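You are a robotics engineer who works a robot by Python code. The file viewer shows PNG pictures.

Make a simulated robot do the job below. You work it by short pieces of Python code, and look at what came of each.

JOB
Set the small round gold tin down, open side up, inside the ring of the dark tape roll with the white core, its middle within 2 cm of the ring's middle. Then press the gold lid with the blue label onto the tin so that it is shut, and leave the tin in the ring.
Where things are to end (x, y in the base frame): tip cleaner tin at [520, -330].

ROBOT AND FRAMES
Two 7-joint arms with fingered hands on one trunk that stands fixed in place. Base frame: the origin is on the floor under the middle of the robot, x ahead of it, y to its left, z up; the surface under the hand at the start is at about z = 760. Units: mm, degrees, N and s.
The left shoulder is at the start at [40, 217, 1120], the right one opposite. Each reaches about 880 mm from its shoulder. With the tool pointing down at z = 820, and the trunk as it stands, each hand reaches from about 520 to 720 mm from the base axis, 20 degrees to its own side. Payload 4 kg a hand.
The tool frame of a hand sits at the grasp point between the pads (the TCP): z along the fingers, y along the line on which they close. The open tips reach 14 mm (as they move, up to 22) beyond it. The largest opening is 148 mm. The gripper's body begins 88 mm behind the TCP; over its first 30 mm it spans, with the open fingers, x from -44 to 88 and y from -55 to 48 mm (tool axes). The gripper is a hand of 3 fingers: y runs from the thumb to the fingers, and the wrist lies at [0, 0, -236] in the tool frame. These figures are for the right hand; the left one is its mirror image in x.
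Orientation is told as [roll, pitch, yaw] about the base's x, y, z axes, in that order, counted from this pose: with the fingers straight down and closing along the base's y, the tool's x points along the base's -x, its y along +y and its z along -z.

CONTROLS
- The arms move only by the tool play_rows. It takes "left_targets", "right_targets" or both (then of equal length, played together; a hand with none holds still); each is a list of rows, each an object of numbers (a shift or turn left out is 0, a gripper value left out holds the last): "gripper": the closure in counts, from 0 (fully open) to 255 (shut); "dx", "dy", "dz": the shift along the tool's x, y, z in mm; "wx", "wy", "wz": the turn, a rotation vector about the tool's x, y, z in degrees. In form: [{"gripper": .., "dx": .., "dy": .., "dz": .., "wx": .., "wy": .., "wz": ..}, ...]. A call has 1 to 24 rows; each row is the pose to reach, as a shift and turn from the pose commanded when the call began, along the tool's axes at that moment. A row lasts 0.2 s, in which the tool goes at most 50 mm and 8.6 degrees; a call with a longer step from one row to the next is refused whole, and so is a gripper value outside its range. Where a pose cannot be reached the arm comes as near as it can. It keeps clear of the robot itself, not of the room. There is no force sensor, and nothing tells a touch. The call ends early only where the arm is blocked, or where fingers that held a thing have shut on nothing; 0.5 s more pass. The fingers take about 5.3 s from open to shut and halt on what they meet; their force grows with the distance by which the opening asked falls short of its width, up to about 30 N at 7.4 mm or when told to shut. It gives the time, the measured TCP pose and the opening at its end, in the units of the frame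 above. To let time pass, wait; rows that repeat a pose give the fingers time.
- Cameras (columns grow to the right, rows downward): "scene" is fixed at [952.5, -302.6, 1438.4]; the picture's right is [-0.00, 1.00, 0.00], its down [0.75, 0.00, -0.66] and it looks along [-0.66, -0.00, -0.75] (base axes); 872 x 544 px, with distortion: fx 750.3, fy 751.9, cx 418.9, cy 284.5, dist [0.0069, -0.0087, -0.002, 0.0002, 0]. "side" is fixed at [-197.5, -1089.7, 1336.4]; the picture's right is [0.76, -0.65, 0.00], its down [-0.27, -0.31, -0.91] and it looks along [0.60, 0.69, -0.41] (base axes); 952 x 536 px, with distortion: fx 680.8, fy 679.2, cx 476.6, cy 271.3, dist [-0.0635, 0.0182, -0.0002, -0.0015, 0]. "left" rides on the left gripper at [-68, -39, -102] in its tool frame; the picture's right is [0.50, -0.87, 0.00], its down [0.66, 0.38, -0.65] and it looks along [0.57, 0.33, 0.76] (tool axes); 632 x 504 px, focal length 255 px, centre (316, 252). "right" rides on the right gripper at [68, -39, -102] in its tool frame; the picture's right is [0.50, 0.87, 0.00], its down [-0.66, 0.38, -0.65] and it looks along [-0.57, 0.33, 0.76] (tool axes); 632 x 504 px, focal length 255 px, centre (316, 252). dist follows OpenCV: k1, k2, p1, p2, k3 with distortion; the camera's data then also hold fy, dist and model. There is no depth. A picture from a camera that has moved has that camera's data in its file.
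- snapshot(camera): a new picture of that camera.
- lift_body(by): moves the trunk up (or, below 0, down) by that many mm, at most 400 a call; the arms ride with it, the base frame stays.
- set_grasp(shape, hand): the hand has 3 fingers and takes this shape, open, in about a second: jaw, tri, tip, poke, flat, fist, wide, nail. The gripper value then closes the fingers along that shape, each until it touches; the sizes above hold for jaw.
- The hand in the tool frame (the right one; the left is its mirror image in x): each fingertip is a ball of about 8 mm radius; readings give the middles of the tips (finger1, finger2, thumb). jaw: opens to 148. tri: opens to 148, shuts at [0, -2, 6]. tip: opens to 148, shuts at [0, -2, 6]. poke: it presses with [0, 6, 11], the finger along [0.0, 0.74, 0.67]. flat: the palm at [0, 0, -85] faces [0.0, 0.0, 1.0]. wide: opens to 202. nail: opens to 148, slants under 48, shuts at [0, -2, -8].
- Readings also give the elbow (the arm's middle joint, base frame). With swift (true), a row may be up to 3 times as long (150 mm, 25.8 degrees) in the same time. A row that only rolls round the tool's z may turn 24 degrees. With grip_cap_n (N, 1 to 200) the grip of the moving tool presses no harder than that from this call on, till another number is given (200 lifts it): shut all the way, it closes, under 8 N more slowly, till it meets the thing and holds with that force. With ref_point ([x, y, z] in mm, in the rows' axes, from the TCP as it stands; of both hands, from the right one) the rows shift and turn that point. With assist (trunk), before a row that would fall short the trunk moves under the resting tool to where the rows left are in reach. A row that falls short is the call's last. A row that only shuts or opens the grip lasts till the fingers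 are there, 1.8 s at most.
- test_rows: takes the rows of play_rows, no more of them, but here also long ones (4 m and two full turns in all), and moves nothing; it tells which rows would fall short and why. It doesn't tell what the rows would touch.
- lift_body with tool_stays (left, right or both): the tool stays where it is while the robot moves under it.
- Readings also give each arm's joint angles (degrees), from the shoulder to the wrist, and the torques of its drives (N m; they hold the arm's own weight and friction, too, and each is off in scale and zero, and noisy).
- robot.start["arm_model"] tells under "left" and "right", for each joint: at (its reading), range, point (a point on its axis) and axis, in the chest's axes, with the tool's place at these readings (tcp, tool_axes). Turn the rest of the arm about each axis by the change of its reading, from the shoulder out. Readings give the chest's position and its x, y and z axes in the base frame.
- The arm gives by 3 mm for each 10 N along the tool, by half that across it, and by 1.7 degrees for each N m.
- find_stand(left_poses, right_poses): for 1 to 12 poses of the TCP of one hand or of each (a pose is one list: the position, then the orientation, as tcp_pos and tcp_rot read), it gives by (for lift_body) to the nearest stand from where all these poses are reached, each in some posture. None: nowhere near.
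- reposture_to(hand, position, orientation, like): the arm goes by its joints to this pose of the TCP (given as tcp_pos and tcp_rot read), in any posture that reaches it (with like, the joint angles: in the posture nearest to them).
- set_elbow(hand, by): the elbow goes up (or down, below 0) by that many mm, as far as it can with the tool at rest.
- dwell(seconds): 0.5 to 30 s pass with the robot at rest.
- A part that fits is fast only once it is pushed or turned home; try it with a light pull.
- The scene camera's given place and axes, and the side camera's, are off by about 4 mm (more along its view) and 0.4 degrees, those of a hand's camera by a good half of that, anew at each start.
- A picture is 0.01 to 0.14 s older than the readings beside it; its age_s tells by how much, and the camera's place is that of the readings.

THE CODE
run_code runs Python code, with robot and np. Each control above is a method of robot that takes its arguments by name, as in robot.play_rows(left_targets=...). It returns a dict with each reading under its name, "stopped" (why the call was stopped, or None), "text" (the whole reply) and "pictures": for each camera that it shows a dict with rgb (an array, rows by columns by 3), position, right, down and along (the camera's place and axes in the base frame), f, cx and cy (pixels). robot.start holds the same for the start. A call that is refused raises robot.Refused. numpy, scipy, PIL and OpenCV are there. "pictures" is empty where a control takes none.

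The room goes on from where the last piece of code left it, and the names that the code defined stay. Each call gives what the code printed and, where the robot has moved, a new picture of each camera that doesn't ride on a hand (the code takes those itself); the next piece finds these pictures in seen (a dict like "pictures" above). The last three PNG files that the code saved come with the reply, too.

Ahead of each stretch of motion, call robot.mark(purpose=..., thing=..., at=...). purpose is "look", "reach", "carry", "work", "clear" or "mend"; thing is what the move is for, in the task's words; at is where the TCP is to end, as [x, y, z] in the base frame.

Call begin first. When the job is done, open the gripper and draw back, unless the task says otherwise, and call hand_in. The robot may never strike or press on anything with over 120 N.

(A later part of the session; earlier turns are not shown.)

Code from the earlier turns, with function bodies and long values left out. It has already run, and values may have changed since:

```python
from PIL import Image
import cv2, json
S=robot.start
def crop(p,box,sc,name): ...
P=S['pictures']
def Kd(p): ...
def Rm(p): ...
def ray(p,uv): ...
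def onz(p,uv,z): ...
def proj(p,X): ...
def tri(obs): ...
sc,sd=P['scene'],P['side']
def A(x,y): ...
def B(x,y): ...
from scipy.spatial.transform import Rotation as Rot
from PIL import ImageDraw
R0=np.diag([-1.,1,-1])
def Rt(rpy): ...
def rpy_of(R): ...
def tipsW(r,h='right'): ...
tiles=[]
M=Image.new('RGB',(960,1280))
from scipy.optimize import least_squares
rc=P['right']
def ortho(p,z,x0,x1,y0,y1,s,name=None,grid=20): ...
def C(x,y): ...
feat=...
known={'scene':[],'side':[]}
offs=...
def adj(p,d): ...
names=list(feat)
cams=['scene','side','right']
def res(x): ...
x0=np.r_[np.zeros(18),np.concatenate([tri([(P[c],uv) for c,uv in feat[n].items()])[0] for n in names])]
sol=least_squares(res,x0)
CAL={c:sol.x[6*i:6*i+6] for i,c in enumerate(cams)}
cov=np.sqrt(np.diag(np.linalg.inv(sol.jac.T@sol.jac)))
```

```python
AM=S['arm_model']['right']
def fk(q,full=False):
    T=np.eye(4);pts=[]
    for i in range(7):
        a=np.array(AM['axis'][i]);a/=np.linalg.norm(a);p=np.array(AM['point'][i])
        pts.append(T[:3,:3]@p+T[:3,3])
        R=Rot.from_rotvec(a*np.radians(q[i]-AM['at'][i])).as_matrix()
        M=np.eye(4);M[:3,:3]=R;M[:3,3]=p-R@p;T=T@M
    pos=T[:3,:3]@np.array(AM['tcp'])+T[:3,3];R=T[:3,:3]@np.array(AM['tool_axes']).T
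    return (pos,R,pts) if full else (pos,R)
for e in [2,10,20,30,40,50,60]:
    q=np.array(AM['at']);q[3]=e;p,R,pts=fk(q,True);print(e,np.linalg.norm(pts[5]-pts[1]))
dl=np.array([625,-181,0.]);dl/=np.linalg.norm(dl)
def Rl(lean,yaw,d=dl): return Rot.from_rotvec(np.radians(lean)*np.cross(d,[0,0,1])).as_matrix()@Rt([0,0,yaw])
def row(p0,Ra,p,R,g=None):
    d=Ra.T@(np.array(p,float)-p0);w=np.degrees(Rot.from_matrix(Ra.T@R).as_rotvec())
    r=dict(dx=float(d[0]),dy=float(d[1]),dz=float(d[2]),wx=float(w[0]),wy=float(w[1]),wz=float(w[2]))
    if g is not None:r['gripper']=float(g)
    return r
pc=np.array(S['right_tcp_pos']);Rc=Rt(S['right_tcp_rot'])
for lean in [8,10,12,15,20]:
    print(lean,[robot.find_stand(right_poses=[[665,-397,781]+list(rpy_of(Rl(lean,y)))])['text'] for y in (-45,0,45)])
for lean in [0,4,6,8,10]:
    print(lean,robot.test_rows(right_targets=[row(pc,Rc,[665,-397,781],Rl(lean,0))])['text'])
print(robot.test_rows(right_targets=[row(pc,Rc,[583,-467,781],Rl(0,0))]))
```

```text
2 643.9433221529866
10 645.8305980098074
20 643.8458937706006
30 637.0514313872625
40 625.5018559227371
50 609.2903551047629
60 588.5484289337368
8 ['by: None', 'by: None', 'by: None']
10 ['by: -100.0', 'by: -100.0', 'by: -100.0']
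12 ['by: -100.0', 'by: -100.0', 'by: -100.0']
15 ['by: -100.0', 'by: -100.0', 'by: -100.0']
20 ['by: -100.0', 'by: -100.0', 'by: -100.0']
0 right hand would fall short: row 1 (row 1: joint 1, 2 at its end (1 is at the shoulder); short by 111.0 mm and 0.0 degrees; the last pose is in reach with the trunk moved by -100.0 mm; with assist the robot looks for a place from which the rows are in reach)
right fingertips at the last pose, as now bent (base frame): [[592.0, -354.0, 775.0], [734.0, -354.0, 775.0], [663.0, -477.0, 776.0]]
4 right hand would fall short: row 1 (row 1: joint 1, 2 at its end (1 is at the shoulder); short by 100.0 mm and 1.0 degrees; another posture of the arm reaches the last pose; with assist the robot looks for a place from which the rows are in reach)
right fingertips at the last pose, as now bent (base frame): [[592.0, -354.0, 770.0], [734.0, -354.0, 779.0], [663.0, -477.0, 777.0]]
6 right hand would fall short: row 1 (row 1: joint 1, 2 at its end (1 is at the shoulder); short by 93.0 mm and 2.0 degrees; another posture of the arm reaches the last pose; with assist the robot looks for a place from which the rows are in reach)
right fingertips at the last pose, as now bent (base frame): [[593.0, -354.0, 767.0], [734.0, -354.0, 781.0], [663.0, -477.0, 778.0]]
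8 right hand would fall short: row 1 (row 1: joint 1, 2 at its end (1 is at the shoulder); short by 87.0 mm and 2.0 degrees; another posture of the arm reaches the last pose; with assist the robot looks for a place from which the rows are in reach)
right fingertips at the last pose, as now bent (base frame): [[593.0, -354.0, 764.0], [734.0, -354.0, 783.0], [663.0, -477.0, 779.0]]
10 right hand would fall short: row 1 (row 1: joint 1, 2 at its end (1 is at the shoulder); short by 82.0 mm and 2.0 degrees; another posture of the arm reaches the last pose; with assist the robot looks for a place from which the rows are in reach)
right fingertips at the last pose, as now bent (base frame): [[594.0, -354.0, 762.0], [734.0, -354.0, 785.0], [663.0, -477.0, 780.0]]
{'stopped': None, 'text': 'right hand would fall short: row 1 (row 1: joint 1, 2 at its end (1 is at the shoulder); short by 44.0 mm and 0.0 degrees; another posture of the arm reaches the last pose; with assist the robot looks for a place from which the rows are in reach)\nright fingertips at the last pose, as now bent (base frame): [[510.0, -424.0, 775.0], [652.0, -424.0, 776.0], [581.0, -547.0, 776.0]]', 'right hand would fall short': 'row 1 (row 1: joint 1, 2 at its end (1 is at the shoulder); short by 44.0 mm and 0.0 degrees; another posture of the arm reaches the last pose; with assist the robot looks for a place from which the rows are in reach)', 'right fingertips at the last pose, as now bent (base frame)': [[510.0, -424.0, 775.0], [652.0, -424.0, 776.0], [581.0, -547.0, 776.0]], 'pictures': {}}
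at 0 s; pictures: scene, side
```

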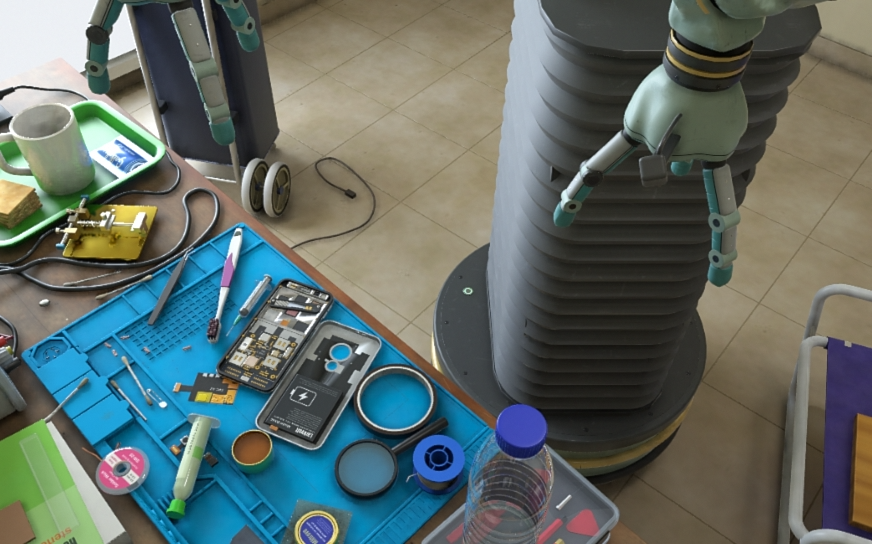

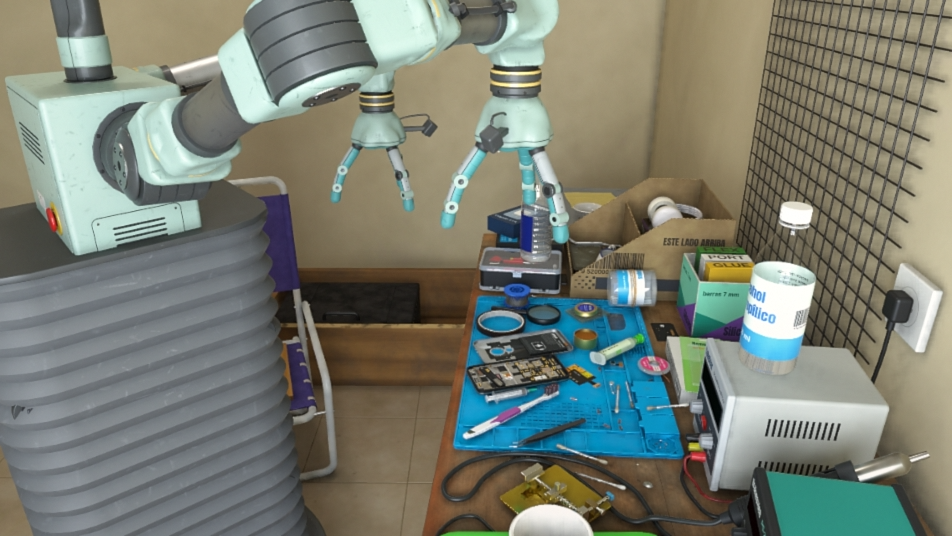

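```python
chest0=np.array(S['chest position']);CA=np.array(S['chest axes']).T
def fkw(q,dz=0,chest=None):
    c=(chest0+[0,0,dz]) if chest is None else chest
    p,R,pts=fk(q,True);return c+CA@p,CA@R,[c+CA@x for x in pts]
print(fkw(AM['at'])[0],rpy_of(fkw(AM['at'])[1]))
lo,hi=np.array(AM['range']).T
def ik(p,R,q0,dz=0,ez=None,w=0.003):
    def f(q):
        a,b,pts=fkw(q,dz)
        r=list(a-p)+list(np.degrees(Rot.from_matrix(R.T@b).as_rotvec())*4)+list((q-q0)*w)
        if ez is not None:r.append((pts[3][2]-ez)*.05)
        return r
    s=least_squares(f,np.clip(q0,lo+1,hi-1),bounds=(lo,hi));a,b,pts=fkw(s.x,dz)
    return s.x,np.linalg.norm(a-p),pts[3]
np.set_printoptions(precision=1,suppress=True,linewidth=160)
q0=np.array(AM['at'])
for yaw in (-55,65):
  for seed in ([90,40,90,50,-120,110,60],[90,40,-90,50,-120,110,60]):
    for nm,p,l in [('tin',[583,-467,784],0),('ring',[520,-329,784],0),('lid',[665,-397,782],3)]:
        q,e,el=ik(np.array(p),Rl(l,yaw),np.array(seed,float),-100,1030);print(yaw,nm,q,round(e,1),el)
```

```text
[ 363.3733  -504.07872 1056.27943] [-0.04582788 -0.1718882  -0.00292364]
-55 tin [ 92.    1.1  94.6  55.6  52.3 105.8  55. ] 0.0 [ 404.8 -252.1 1030.1]
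-55 ring [ 76.6 -23.   68.9  92.1  52.1 134.6  29.8] 0.5 [380.5 -98.4 949.7]
-55 lid [ 92.9   4.2 103.9  28.7  46.4  99.7  82.2] 0.0 [ 402.3 -271.2 1030.5]
-55 tin [  93.    48.7  -96.8   55.6 -119.3  105.9  118.2] 0.0 [ 303.8 -469.9 1029.9]
-55 ring [  93.    52.1  -94.6   92.3 -122.   106.3  151.4] 0.0 [ 288.4 -484.9 1029.9]
-55 lid [  93.1   28.2 -104.8   28.7 -108.6  100.   113.9] 0.0 [ 375.8 -362.6 1029.8]
65 tin [ 92.    1.1  94.6  55.7  52.2 105.8 -65. ] 0.0 [ 404.8 -252.  1030.2]
65 ring [103.6 -23.  111.4  92.2  51.8  88.1 -65.8] 0.4 [ 380.3  -98.4 1090.3]
65 lid [ 92.9   4.2 104.   28.7  46.3  99.7 -37.8] 0.0 [ 402.3 -271.1 1030.6]
65 tin [  93.1   48.7  -96.8   55.6 -119.3  105.9   -1.8] 0.0 [ 303.8 -469.9 1030. ]
65 ring [  93.    52.   -94.6   92.3 -122.   106.2   31.4] 0.0 [ 288.4 -484.9 1030. ]
65 lid [  93.1   28.2 -104.9   28.7 -108.5  100.    -6.1] 0.0 [ 375.7 -362.6 1029.9]
at 0 s; pictures: none, as the robot has not moved
```

```python
for tgt in ([520,-485,1000],[560,-475,1010]):
  q1,e,el=ik(np.array(tgt),Rl(0,50),np.array([93,55,-95,75,-120,106,15.]),0,1180);print(q1,e,el)
  for t in np.linspace(0,1,7):
    p,R,pts=fkw(q0+(q1-q0)*t);print('  ',round(t,2),p,rpy_of(R),pts[3])
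Q={c:adj(P[c],CAL[c]) for c in cams}
print('bottle cap',tri([(Q['scene'],(521,425)),(Q['side'],(537,160))]))
print('bottle base',tri([(Q['right'],(349,320)),(Q['side'],(536,254))]))
print('jar',tri([(Q['right'],(261,300)),(Q['side'],(632,288))]))
```

```text
[ 107.2   58.6  -96.2   70.4 -128.9  125.9    7.4] 0.00010330137116763617 [ 247.5 -511.5 1180. ]
   0.0 [ 363.4 -504.1 1056.3] [-0.  -0.2 -0. ] [  86.  -541.4 1280.5]
   0.17 [ 336.6 -558.1 1021.2] [ 6.3 -2.9 -1.8] [  46.8 -566.8 1223.1]
   0.33 [ 337.5 -571.1  968.3] [12.8 -4.6  1.8] [  47.2 -579.5 1160.1]
   0.5 [ 369.1 -552.5  924.9] [16.9 -6.4 10.7] [  83.6 -579.2 1112.7]
   0.67 [ 419.9 -519.9  910.8] [16.2 -7.8 23.5] [ 142.3 -566.7 1097.3]
   0.83 [ 474.6 -492.7  934.7] [10.  -6.4 37.9] [ 203.7 -543.4 1120.9]
   1.0 [ 520. -485. 1000.] [-0. -0. 50.] [ 247.5 -511.5 1180. ]
[ 103.7   50.5  -90.2   57.4 -135.3  130.1   -0. ] 0.0002550032000029382 [ 288.4 -478.2 1180.1]
   0.0 [ 363.4 -504.1 1056.3] [-0.  -0.2 -0. ] [  86.  -541.4 1280.5]
   0.17 [ 341.1 -565.8 1018.2] [ 7.  -3.5 -2.5] [  49.6 -568.9 1215.5]
   0.33 [ 347.  -582.1  959.3] [14.1 -5.3  0.7] [  56.7 -580.5 1146.3]
   0.5 [ 386.1 -561.9  911.2] [18.4 -6.9  9.6] [ 102.5 -575.8 1096.3]
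   0.67 [ 445.6 -524.3  897.6] [17.7 -8.1 22.8] [ 171.1 -555.7 1082.8]
   0.83 [ 508.6 -490.6  929.1] [11.1 -6.6 37.7] [ 240.4 -522.3 1112.5]
   1.0 [ 560. -475. 1010.] [-0. -0. 50.] [ 288.4 -478.2 1180.1]
bottle cap (array([ 693.1, -235.9, 1010. ]), [array([ 1.7, -1.7]), array([0.8, 0.4])])
bottle base (array([ 701.2, -232.3,  818.6]), [array([-0.3,  0.2]), array([-0.4,  0.1])])
jar (array([ 754.8, -429.2,  800.1]), [array([ 0.1, -0.2]), array([ 0.2, -0.2])])
at 0 s; pictures: none, as the robot has not moved
```

```python
tgt=[470,-495,980]
q1,e,el=ik(np.array(tgt),Rl(0,35),np.array([93,55,-95,75,-120,106,15.]),0,1170);print(q1,e,el)
zs=[fkw(q0+(q1-q0)*t)[0][2] for t in np.linspace(0,1,11)];print(min(zs))
robot.mark(purpose='reach',thing='small round gold tin',at=[583,-467,784])
try:
    r=robot.reposture_to(hand='right',position=tgt,orientation=[0,0,35],like=[float(v) for v in q1]);print(r['text'])
    if r['stopped'] is None:
        r=robot.lift_body(by=-100);print(r['text'])
except robot.Refused as ex: print('refused',ex)
```

```text
[ 109.5   67.7 -100.1   83.9 -125.9  122.5   28.7] 7.600371173420809e-05 [ 198.4 -542.1 1170. ]
921.1078027359443
time: 5.4
left_tcp_pos: [444.1, -88.3, 964.1]
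left_tcp_rot: [0.2, 0.2, 0.0]
left_finger_gap: 147.8
left_shape: jaw
left_fingertips: [[-71.1, 40.9, 5.7], [71.2, 40.7, 5.9], [0.0, -82.3, 6.5]]
left_joint angles: [101.4, 0.7, -89.5, 88.2, -114.7, 110.8, -38.3]
left_joint torques: [12.42, 0.34, 7.01, -0.95, 0.13, -0.02, -0.25]
left_elbow: [396.9, 190.4, 1192.9]
right_tcp_pos: [470.9, -495.7, 980.1]
right_tcp_rot: [0.1, 0.2, 35.1]
right_finger_gap: 147.6
right_shape: jaw
right_fingertips: [[71.4, 40.7, 6.1], [-71.2, 41.3, 6.4], [0.1, -82.8, 6.4]]
right_joint angles: [107.8, 68.2, -96.5, 85.2, -128.4, 125.3, 28.2]
right_joint torques: [19.03, -3.86, 4.21, 0.78, 0.1, -0.04, 0.06]
right_elbow: [195.7, -545.1, 1166.3]
trunk travel left (down, up): [-290.0, 216.0]
chest position: [5.1, -1.6, 1118.4]
chest axes: [[1.0, 0.0, -0.0043], [0.0, 1.0, 0.0024], [0.0043, -0.0024, 1.0]]
time: 7.3
left_tcp_pos: [444.5, -86.9, 865.9]
left_tcp_rot: [0.2, 0.2, 0.0]
left_finger_gap: 147.8
left_shape: jaw
left_fingertips: [[-71.1, 40.9, 5.7], [71.2, 40.7, 5.9], [0.0, -82.3, 6.5]]
left_joint angles: [101.5, 0.7, -89.6, 88.1, -114.6, 110.7, -38.3]
left_joint torques: [12.05, -0.5, 6.58, -1.18, 0.03, -0.13, -0.23]
left_elbow: [398.3, 192.6, 1093.6]
right_tcp_pos: [469.7, -494.3, 882.2]
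right_tcp_rot: [0.1, 0.1, 35.1]
right_finger_gap: 147.6
right_shape: jaw
right_fingertips: [[71.4, 40.7, 6.1], [-71.2, 41.3, 6.4], [0.1, -82.8, 6.4]]
right_joint angles: [109.3, 68.0, -98.7, 85.1, -127.1, 124.2, 28.7]
right_joint torques: [17.88, -3.68, 4.43, 0.36, 0.25, -0.29, 0.03]
right_elbow: [194.2, -547.2, 1071.9]
trunk travel left (down, up): [-190.0, 316.0]
chest position: [4.1, -3.1, 1019.8]
chest axes: [[1.0, 0.0, -0.0042], [0.0, 1.0, 0.0023], [0.0042, -0.0023, 1.0]]
at 7 s; pictures: scene, side
```

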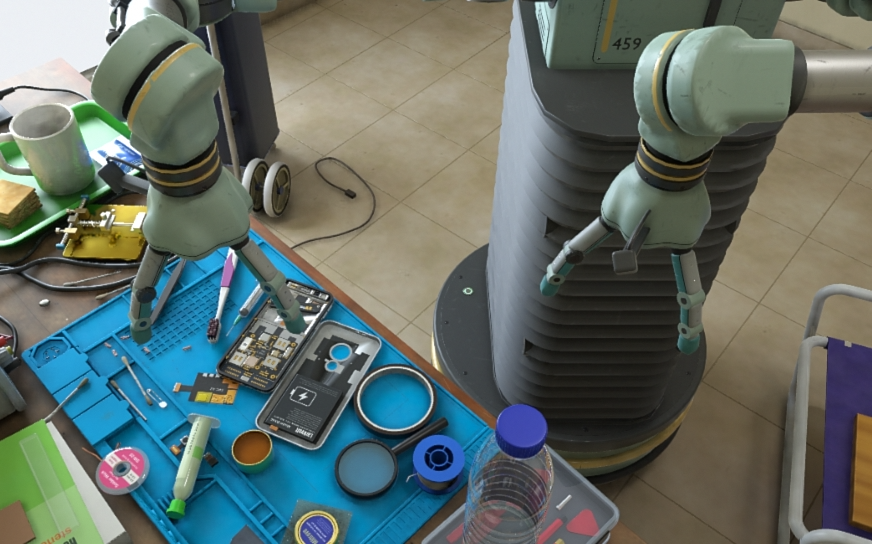

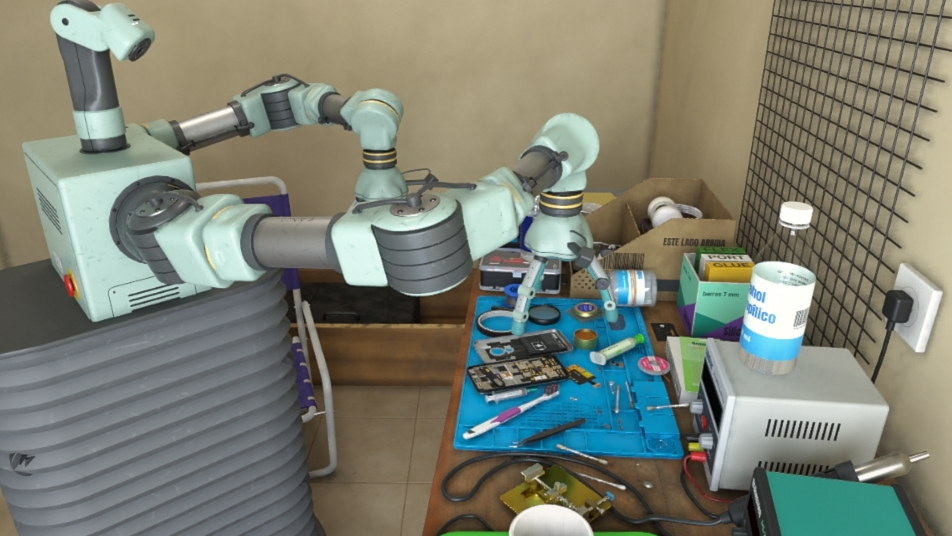

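```python
LOG=[]
def snap(tag,r,camsel=('right',)):
    out={}
    for c in camsel:
        s=robot.snapshot(camera=c);out[c]=s['pictures'][c]
    LOG.append((tag,r,out));return out
o=snap('mid',r,('right','scene','side'))
print(robot.snapshot(camera='right').keys())
crop(o['right'],(0,0,632,504),2,'a.png')
def cur(r): return np.array(r['right_tcp_pos'],float),Rt(r['right_tcp_rot'])
pc,Rc=cur(r)
print(robot.test_rows(right_targets=[row(pc,Rc,[583,-467,825],Rl(0,60)),row(pc,Rc,[583,-467,784],Rl(0,60)),row(pc,Rc,[520,-329,784],Rl(0,60))])['text'])
for lean in [0,1,2,3,4,5,6]:
    print(lean,robot.test_rows(right_targets=[row(pc,Rc,[520,-329,820],Rl(0,60)),row(pc,Rc,[665,-397,815],Rl(lean,60)),row(pc,Rc,[665,-397,782],Rl(lean,60))])['text'].split('\n')[0])
```

```text
dict_keys(['stopped', 'text', 'taken', 'pictures'])
every row is in reach
right fingertips at the last pose, as now bent (base frame): [[450.0, -371.0, 777.0], [521.0, -248.0, 777.0], [592.0, -371.0, 777.0]]
0 right hand would fall short: row 2, 3 (row 2: the arm is stretched; short by 4.0 mm and 0.0 degrees; no clear posture reaches the last pose from here; it does with the tool turned by [-8.0, -13.0, 0.0] degrees about the base axes; with assist the robot looks for a place from which the rows are in reach)
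1 every row is in reach
2 every row is in reach
3 every row is in reach
4 every row is in reach
5 every row is in reach
6 every row is in reach
at 7 s; pictures: scene, side, a.png
```

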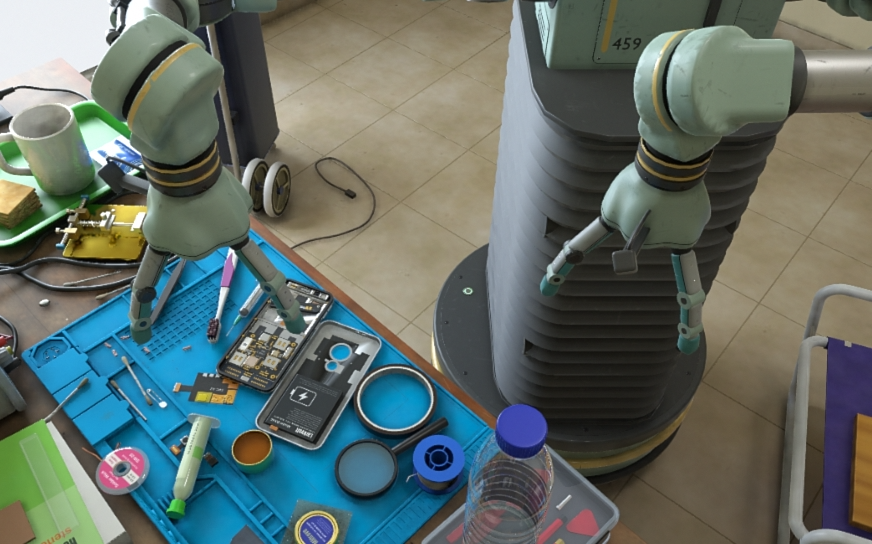

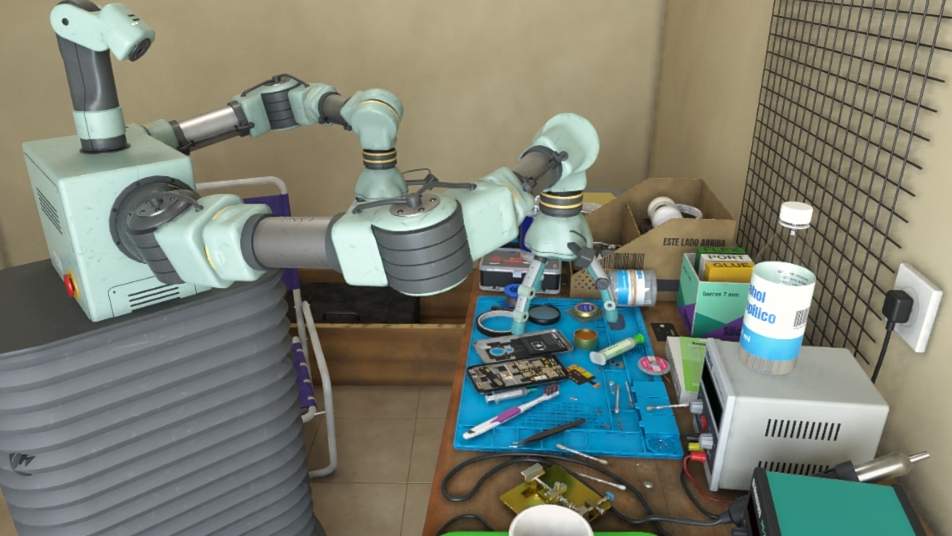

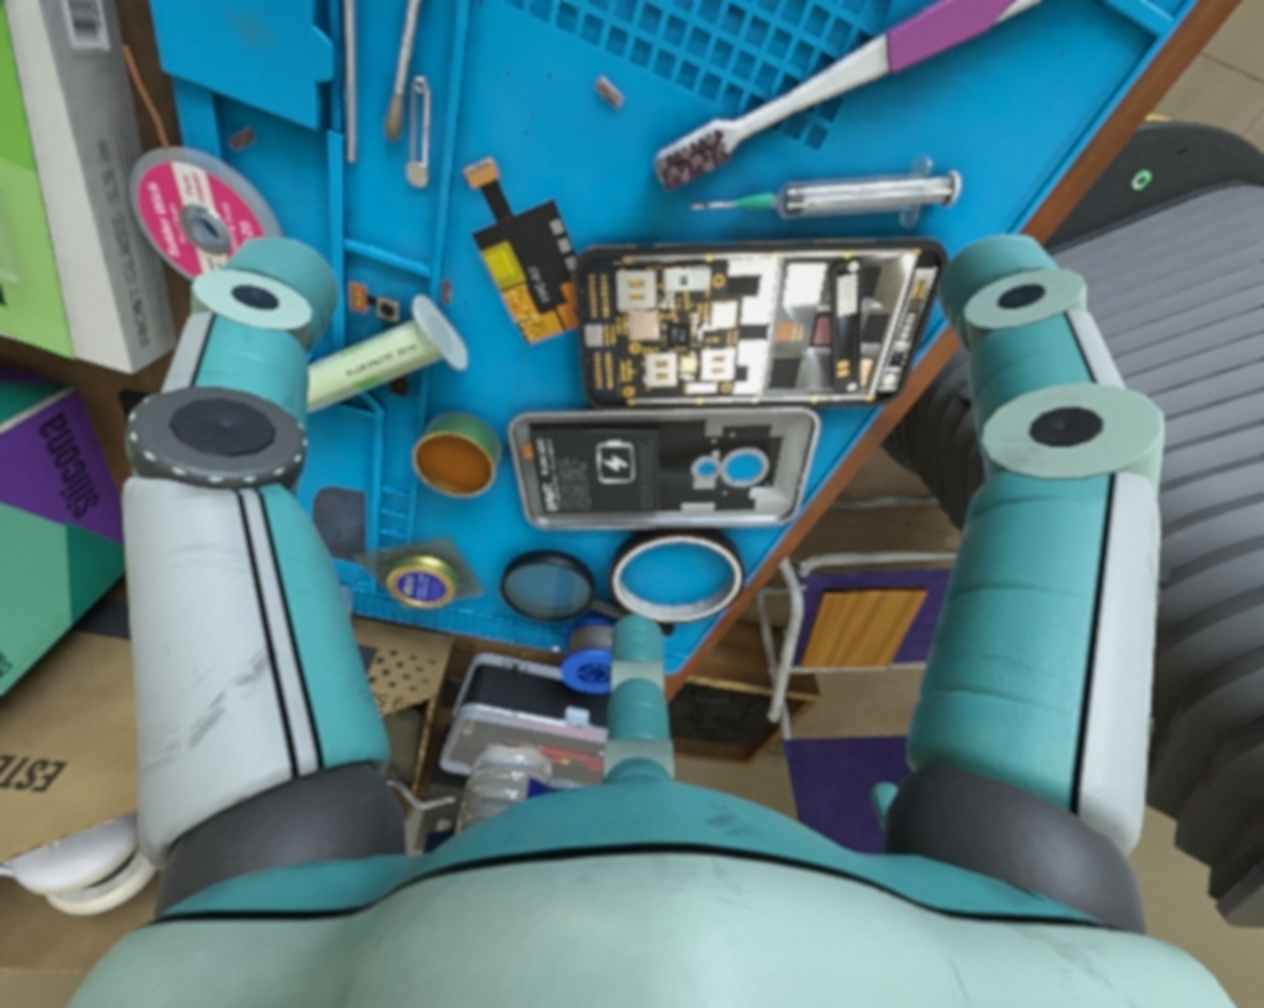

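```python
from scipy.interpolate import CubicSpline
def ease(t): return 0.5-0.5*np.cos(np.pi*t)
def bez(pts,s):
    pts=[np.array(p,float) for p in pts]
    while len(pts)>1: pts=[a+(b-a)*s for a,b in zip(pts[:-1],pts[1:])]
    return pts[0]
def plan(r,p,R,n,g=None,via=(),rot=(0,1)):
    pc,Rc=cur(r);rows=[]
    w=Rot.from_matrix(Rc.T@(Rc if R is None else R)).as_rotvec()
    for i in range(1,n+1):
        s=ease(i/n); sr=ease(np.clip((i/n-rot[0])/(rot[1]-rot[0]),0,1))
        gi=g(i) if callable(g) else g
        rows.append(row(pc,Rc,bez([pc,*via,p],s),Rc@Rot.from_rotvec(w*sr).as_matrix(),gi))
    return rows
def show(r):
    print('t',r['time'],'stopped',r['stopped'])
    for k in ['right_tcp_pos','right_tcp_rot','right_finger_gap','right_fingertips','right_joint angles','right_joint torques','right_elbow','chest position']: print(' ',k,r[k])
    ex=[l for l in r['text'].split('\n') if not l.startswith(('left_','right_','time','trunk','chest'))]
    if ex: print(ex)
rows=plan(r,[583,-467,815],Rl(0,60),15,g=155,via=[[575,-469,865]])
r=robot.play_rows(right_targets=rows);show(r)
o=snap('pretin',r,('right','scene','side'))
crop(o['right'],(0,0,632,504),2,'a.png')
```

```text
t 10.6 stopped None
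  right_tcp_pos [583.6, -467.7, 813.6]
  right_tcp_rot [0.2, -0.2, 59.7]
  right_finger_gap 57.3
  right_fingertips [[32.1, 18.7, 6.5], [-32.5, 18.2, 4.8], [0.1, -37.6, 6.2]]
  right_joint angles [97.2, 49.4, -97.9, 57.5, -120.1, 109.8, 2.7]
  right_joint torques [24.88, -1.72, 3.78, 0.52, 0.21, -0.33, -0.03]
  right_elbow [299.2, -474.5, 1052.0]
  chest position [5.9, -3.4, 1019.9]
["right joints allow a turn about the tool's z of: [180.0, -170.0]"]
at 11 s; pictures: scene, side, a.png
```

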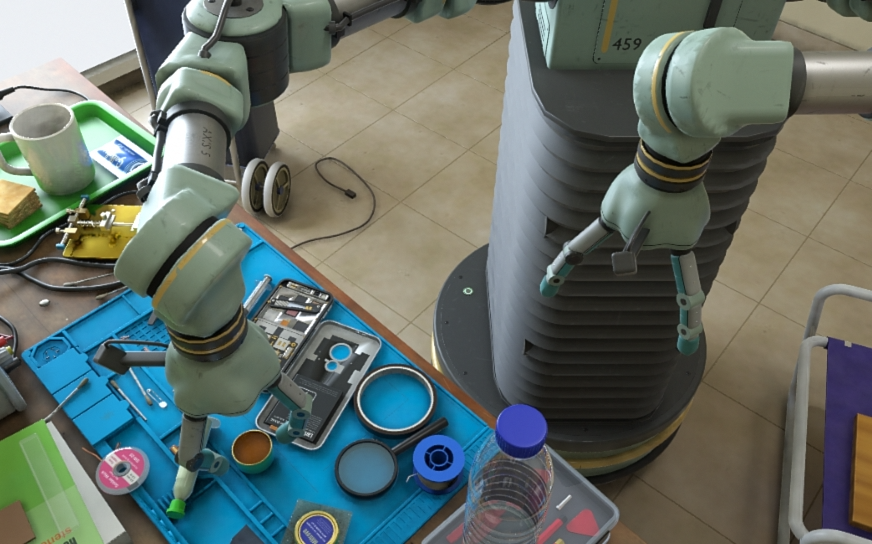

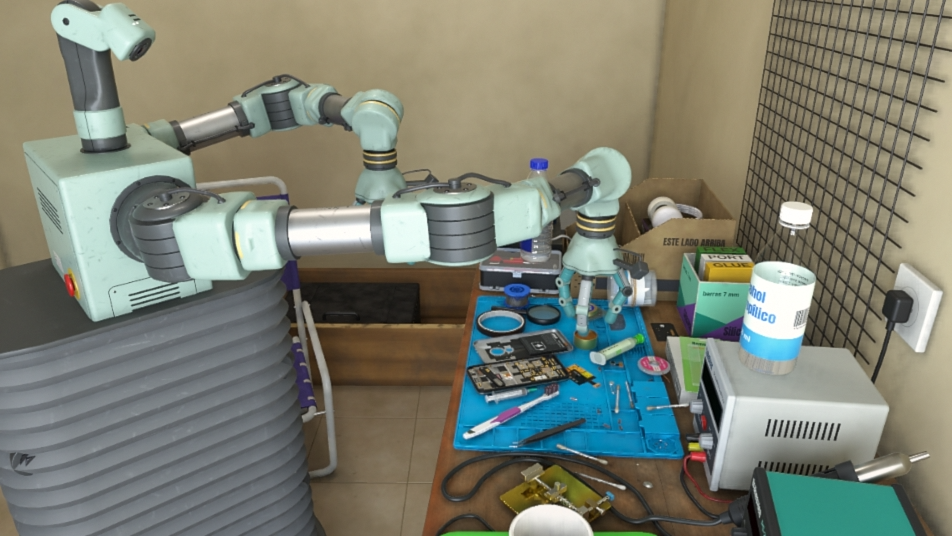

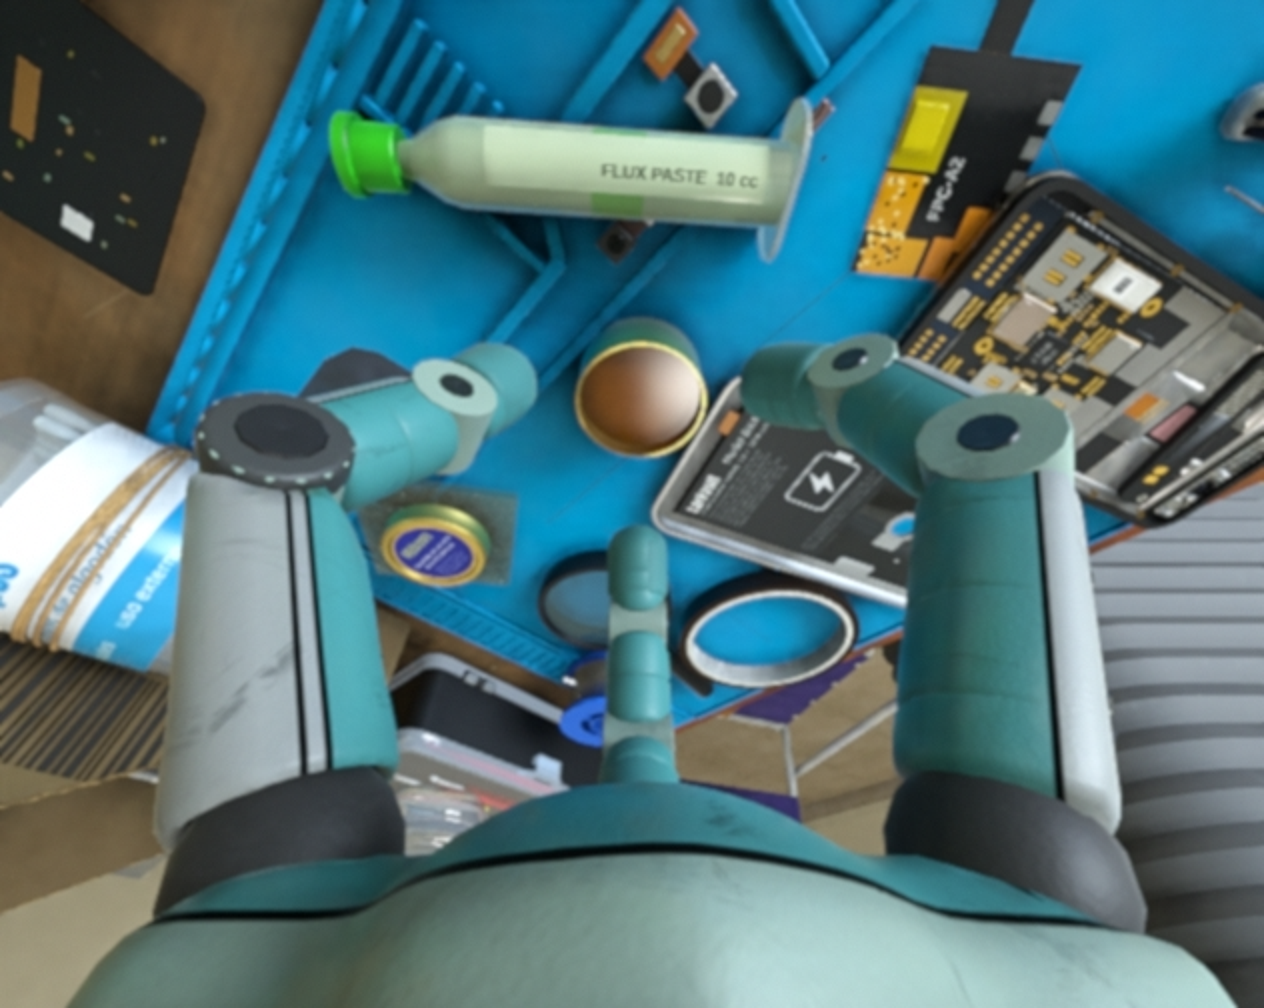

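```python
def circ(c,rad,n=(0,0,1),k=60):
    n=np.array(n,float);n/=np.linalg.norm(n);a=np.cross([0,1,0],n);a/=np.linalg.norm(a);b=np.cross(n,a)
    t=np.linspace(0,2*np.pi,k,endpoint=False);return np.array(c)+rad*(np.outer(np.cos(t),a)+np.outer(np.sin(t),b))
def over(p,ctr,half,size,curves=(),balls=()):
    u,v=proj(p,ctr)[0];x0,y0=int(round(u))-half,int(round(v))-half;s=size/(2*half)
    im=Image.fromarray(p['rgb']).crop((x0,y0,x0+2*half,y0+2*half)).resize((size,size),Image.BICUBIC);d=ImageDraw.Draw(im)
    for cv in curves:
        for a,b in (proj(p,cv)-[x0,y0]+.5)*s: d.ellipse((a-1,b-1,a+1,b+1),fill='red')
    for X in balls:
        a,b=(proj(p,X)[0]-[x0,y0]+.5)*s
        v_=X-p['position'];D=np.linalg.norm(v_)
        for a,b in (proj(p,circ(X,8,v_+1e-6,30))-[x0,y0]+.5)*s: d.ellipse((a-1,b-1,a+1,b+1),fill='yellow')
    d.text((2,2),f'{x0},{y0} x{s:.2f}',fill='white');return im
def sheet(ims,cols,name):
    w=ims[0].width;M=Image.new('RGB',(w*cols,w*((len(ims)+cols-1)//cols)))
    for i,t in enumerate(ims):M.paste(t,((i%cols)*w,(i//cols)*w))
    M.save(name)
h1=adj(LOG[0][2]['right'],CAL['right']);h2=adj(LOG[1][2]['right'],CAL['right'])
tin=np.array([583.1,-467.3,782.6]);lid=np.array([665.4,-396.9,777.4]);ring=np.array([519.8,-328.6,772.])
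cv=[circ(tin,19.5),circ(tin-[0,0,19],19.5),circ(lid,15),circ(lid-[0,0,9],20.5),circ(ring,39),circ(ring-[0,0,9],38)]
sheet([over(h2,tin,50,600,cv),over(h2,lid,50,600,cv),over(h2,ring,50,600,cv),over(h1,tin,30,600,cv),over(h1,lid,40,600,cv),over(h1,ring,40,600,cv)],3,'a.png')
T=tipsW(r)
s2=adj(o['scene'],CAL['scene']);d2=adj(o['side'],CAL['side'])
sheet([over(s2,T.mean(0),75,600,cv,T),over(d2,T.mean(0),50,600,cv,T),over(h2,T.mean(0),120,600,cv,T),over(Q['scene'],tin,30,600,cv),over(Q['side'],tin,20,600,cv),over(Q['side'],lid,25,600,cv)],3,'b.png')
```

```text
at 11 s; pictures: a.png, b.png
```

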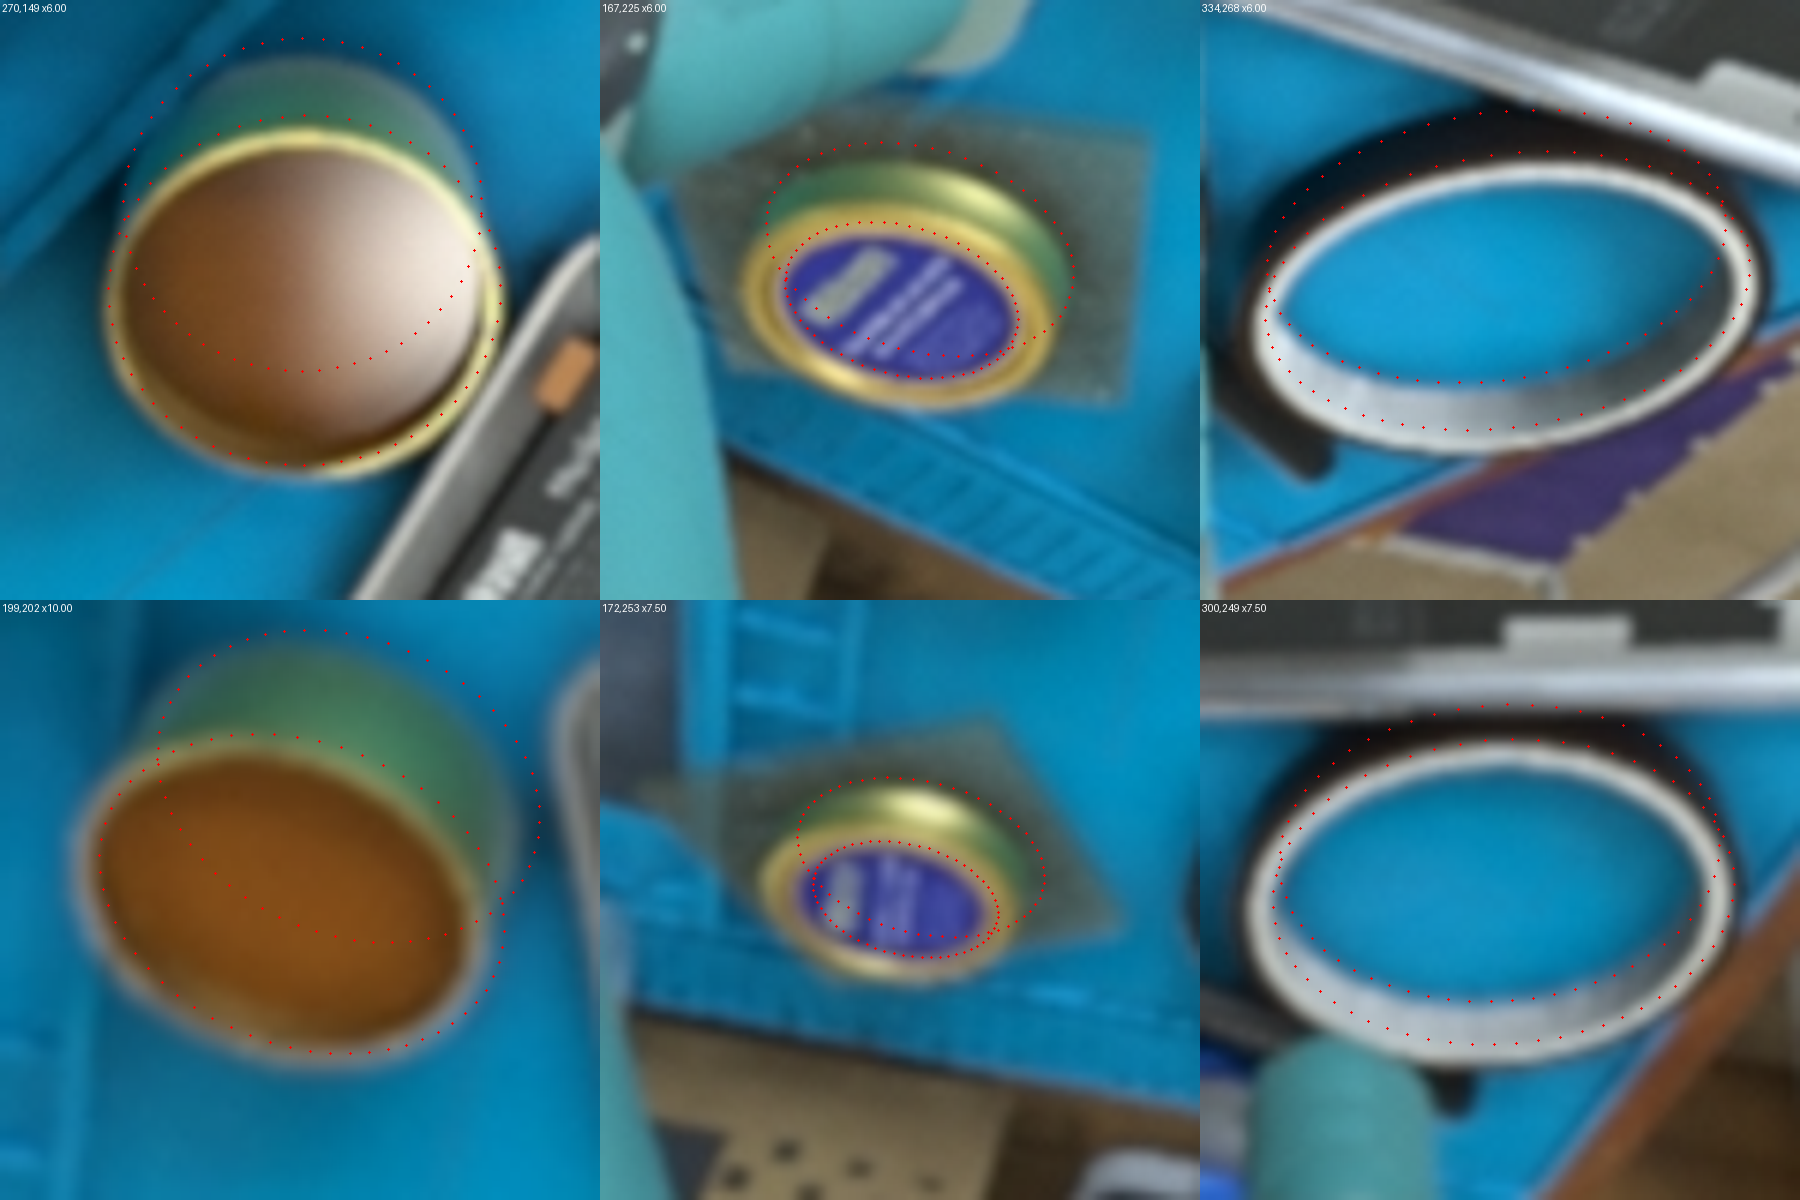

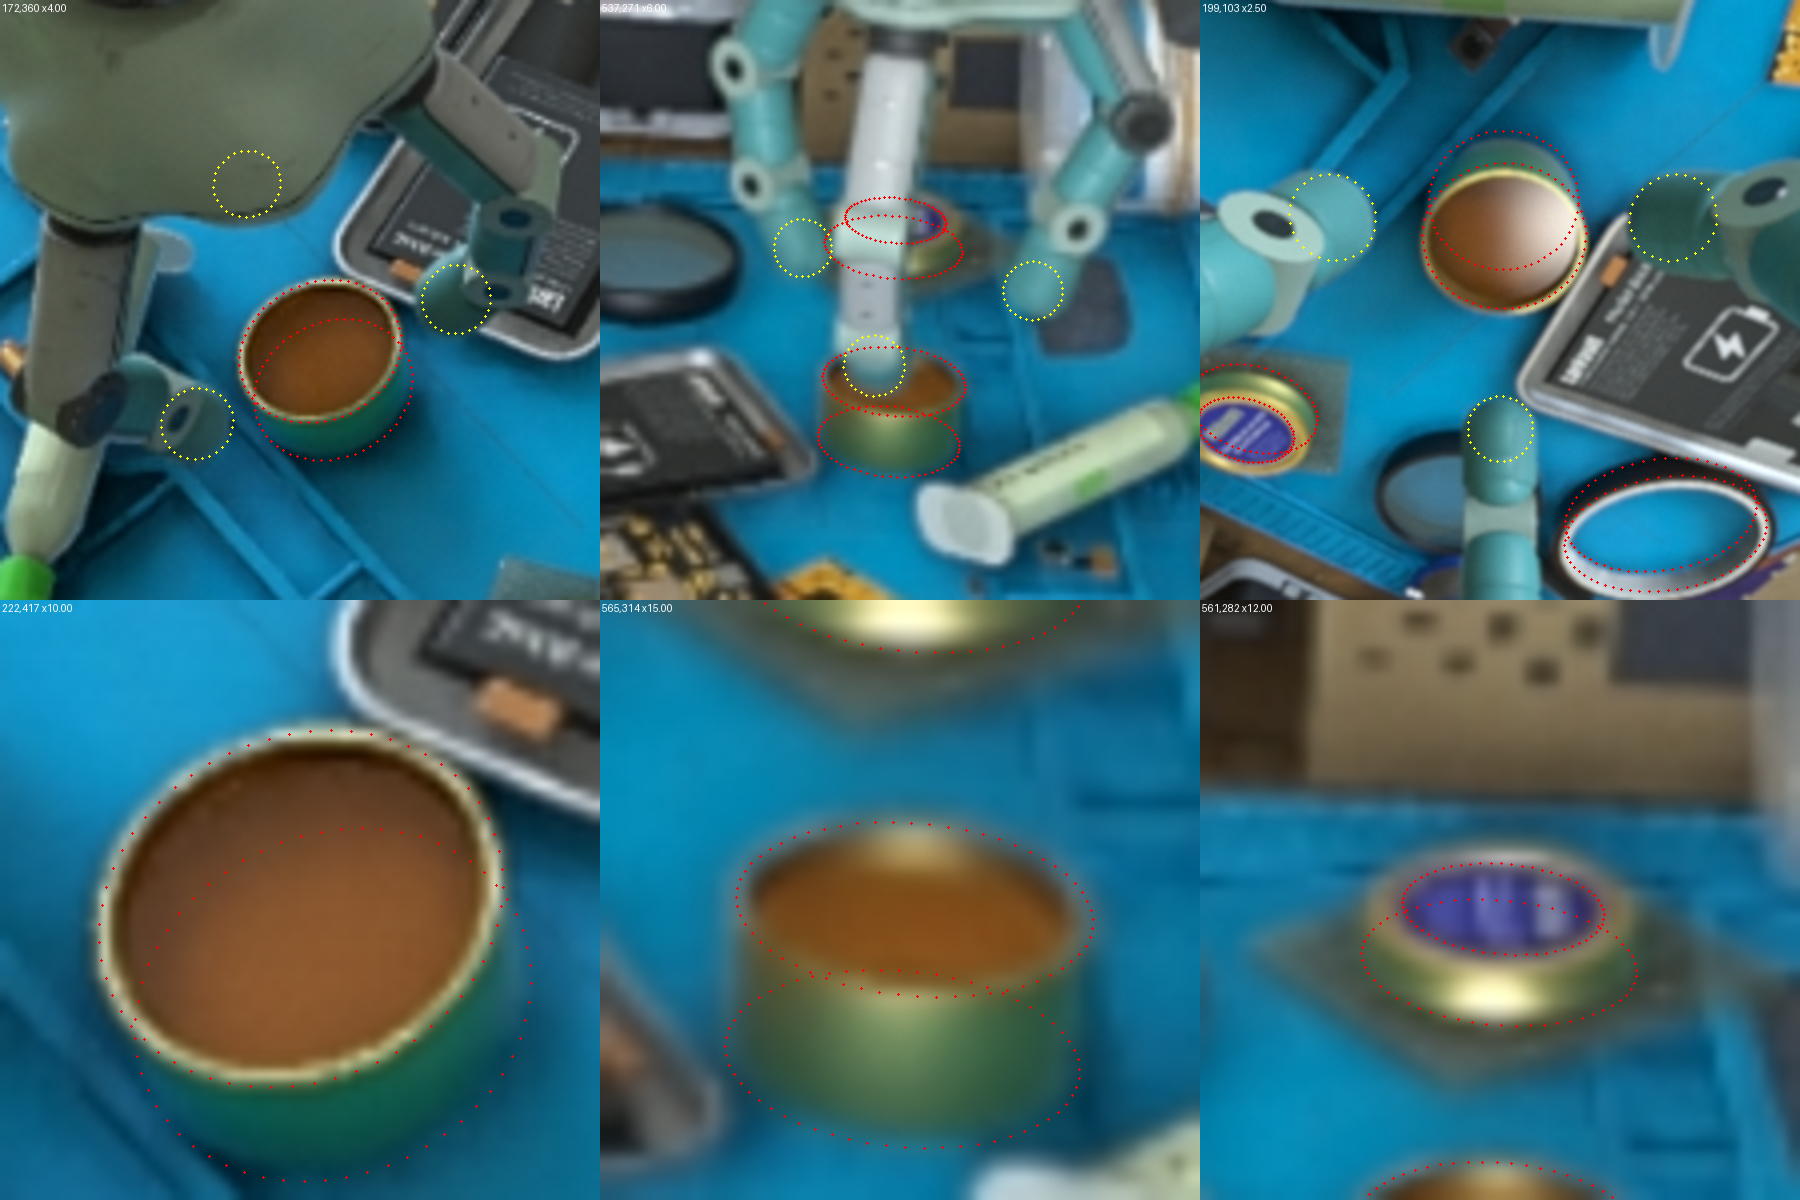

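```python
from scipy.ndimage import map_coordinates, gaussian_filter1d
def edges(p,c,rad,kind,span=3,n=(0,0,1),k=48):
    im=np.asarray(p['rgb']).astype(float)
    ch={'rim':im[...,0]*.5+im[...,1]*.8-im[...,2]*.6,'label':im[...,0]*.4+im[...,1]*.6-im[...,2]*.35,'ring':im.mean(2)}[kind]
    rs=np.linspace(rad-span,rad+span,61)
    UV=np.array([proj(p,circ(c,x,n,k)) for x in rs])
    V=map_coordinates(ch,[UV[...,1],UV[...,0]],order=3,mode='nearest')
    if kind=='rim': sc_=gaussian_filter1d(V,1.5,axis=0)
    else: sc_=gaussian_filter1d(V,1.5,axis=0,order=1)*(1 if kind=='label' else -1)
    j=sc_.argmax(0);pts=UV[j,np.arange(k)]
    ok=(j>2)&(j<58)&(pts[:,1]<im.shape[0]-3)&(pts[:,1]>2)
    return pts[ok]
def backp(p,uv,c,n=(0,0,1)):
    K,d=Kd(p);m=cv2.undistortPoints(np.array(uv,float)[:,None],K,d)[:,0]
    R=np.c_[m,np.ones(len(m))]@Rm(p);n=np.array(n,float);o=np.array(p['position'])
    return o+R*(((np.array(c)-o)@n)/(R@n))[:,None]
def cres(p,uv,c,rad,n=(0,0,1)):
    X=backp(p,uv,c,n);d=X-c;L=np.linalg.norm(d,axis=1);u=d/L[:,None];t=np.cross(np.array(n,float),u)
    Y=c+u*rad;a=proj(p,Y);b=proj(p,Y+t*.1)-a;b/=np.linalg.norm(b,axis=1)[:,None]
    e=uv-a;return e[:,0]*b[:,1]-e[:,1]*b[:,0]
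def fitc(p,c,rad,kind,n=(0,0,1),spans=(3,1.5),mask=None):
    c=np.array(c,float)
    for sp in spans:
        uv=edges(p,c,rad,kind,sp,n)
        if mask is not None: uv=uv[mask(uv)]
        s=least_squares(lambda x:cres(p,uv,np.r_[x[:2],c[2]],x[2],n),np.r_[c[:2],rad],loss='cauchy',f_scale=.3)
        c[:2]=s.x[:2];rad=s.x[2]
    ok=np.abs(s.fun)<.6
    return c,rad,uv[ok],np.std(s.fun[ok])
np.set_printoptions(precision=2)
V={'scene':('scene',P['scene']),'side':('side',P['side']),'h0':('right',P['right']),'h1':('right',LOG[0][2]['right']),'h2':('right',LOG[1][2]['right'])}
E={}
for v,(cam,p) in V.items():
    for nm,c,rad,kind in [('tin',tin,19.2,'rim'),('lid',lid,15,'label'),('ring',ring,41,'ring')]:
        if nm=='tin' and v in('side','h0'):continue
        a=fitc(adj(p,CAL[cam]),c+([0,0,1.5] if v in('h1','h2') else 0),rad,kind);E[v,nm]=a[2];print(v,nm,a[0],round(a[1],2),len(a[2]),round(a[3],2))
```

```text
scene tin [ 582.6 -467.7  782.6] 18.81 48 0.1
scene lid [ 665.39 -397.18  777.4 ] 14.97 35 0.17
scene ring [ 518.6 -329.1  772. ] 39.8 48 0.11
side lid [ 663.9  -397.33  777.4 ] 14.66 48 0.25
side ring [ 521.72 -326.81  772.  ] 40.27 48 0.16
h0 lid [ 666.39 -397.33  777.4 ] 14.59 48 0.19
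h0 ring [ 521.58 -327.15  772.  ] 41.65 48 0.2
h1 tin [ 584.23 -468.48  784.1 ] 18.39 43 0.14
h1 lid [ 666.35 -398.66  778.9 ] 14.44 45 0.26
h1 ring [ 522.65 -328.13  773.5 ] 40.92 48 0.19
h2 tin [ 583.28 -466.55  784.1 ] 18.68 40 0.17
h2 lid [ 665.34 -396.9   778.9 ] 14.47 39 0.38
h2 ring [ 520.02 -325.65  773.5 ] 40.84 48 0.21
at 11 s; pictures: none, as the robot has not moved
```

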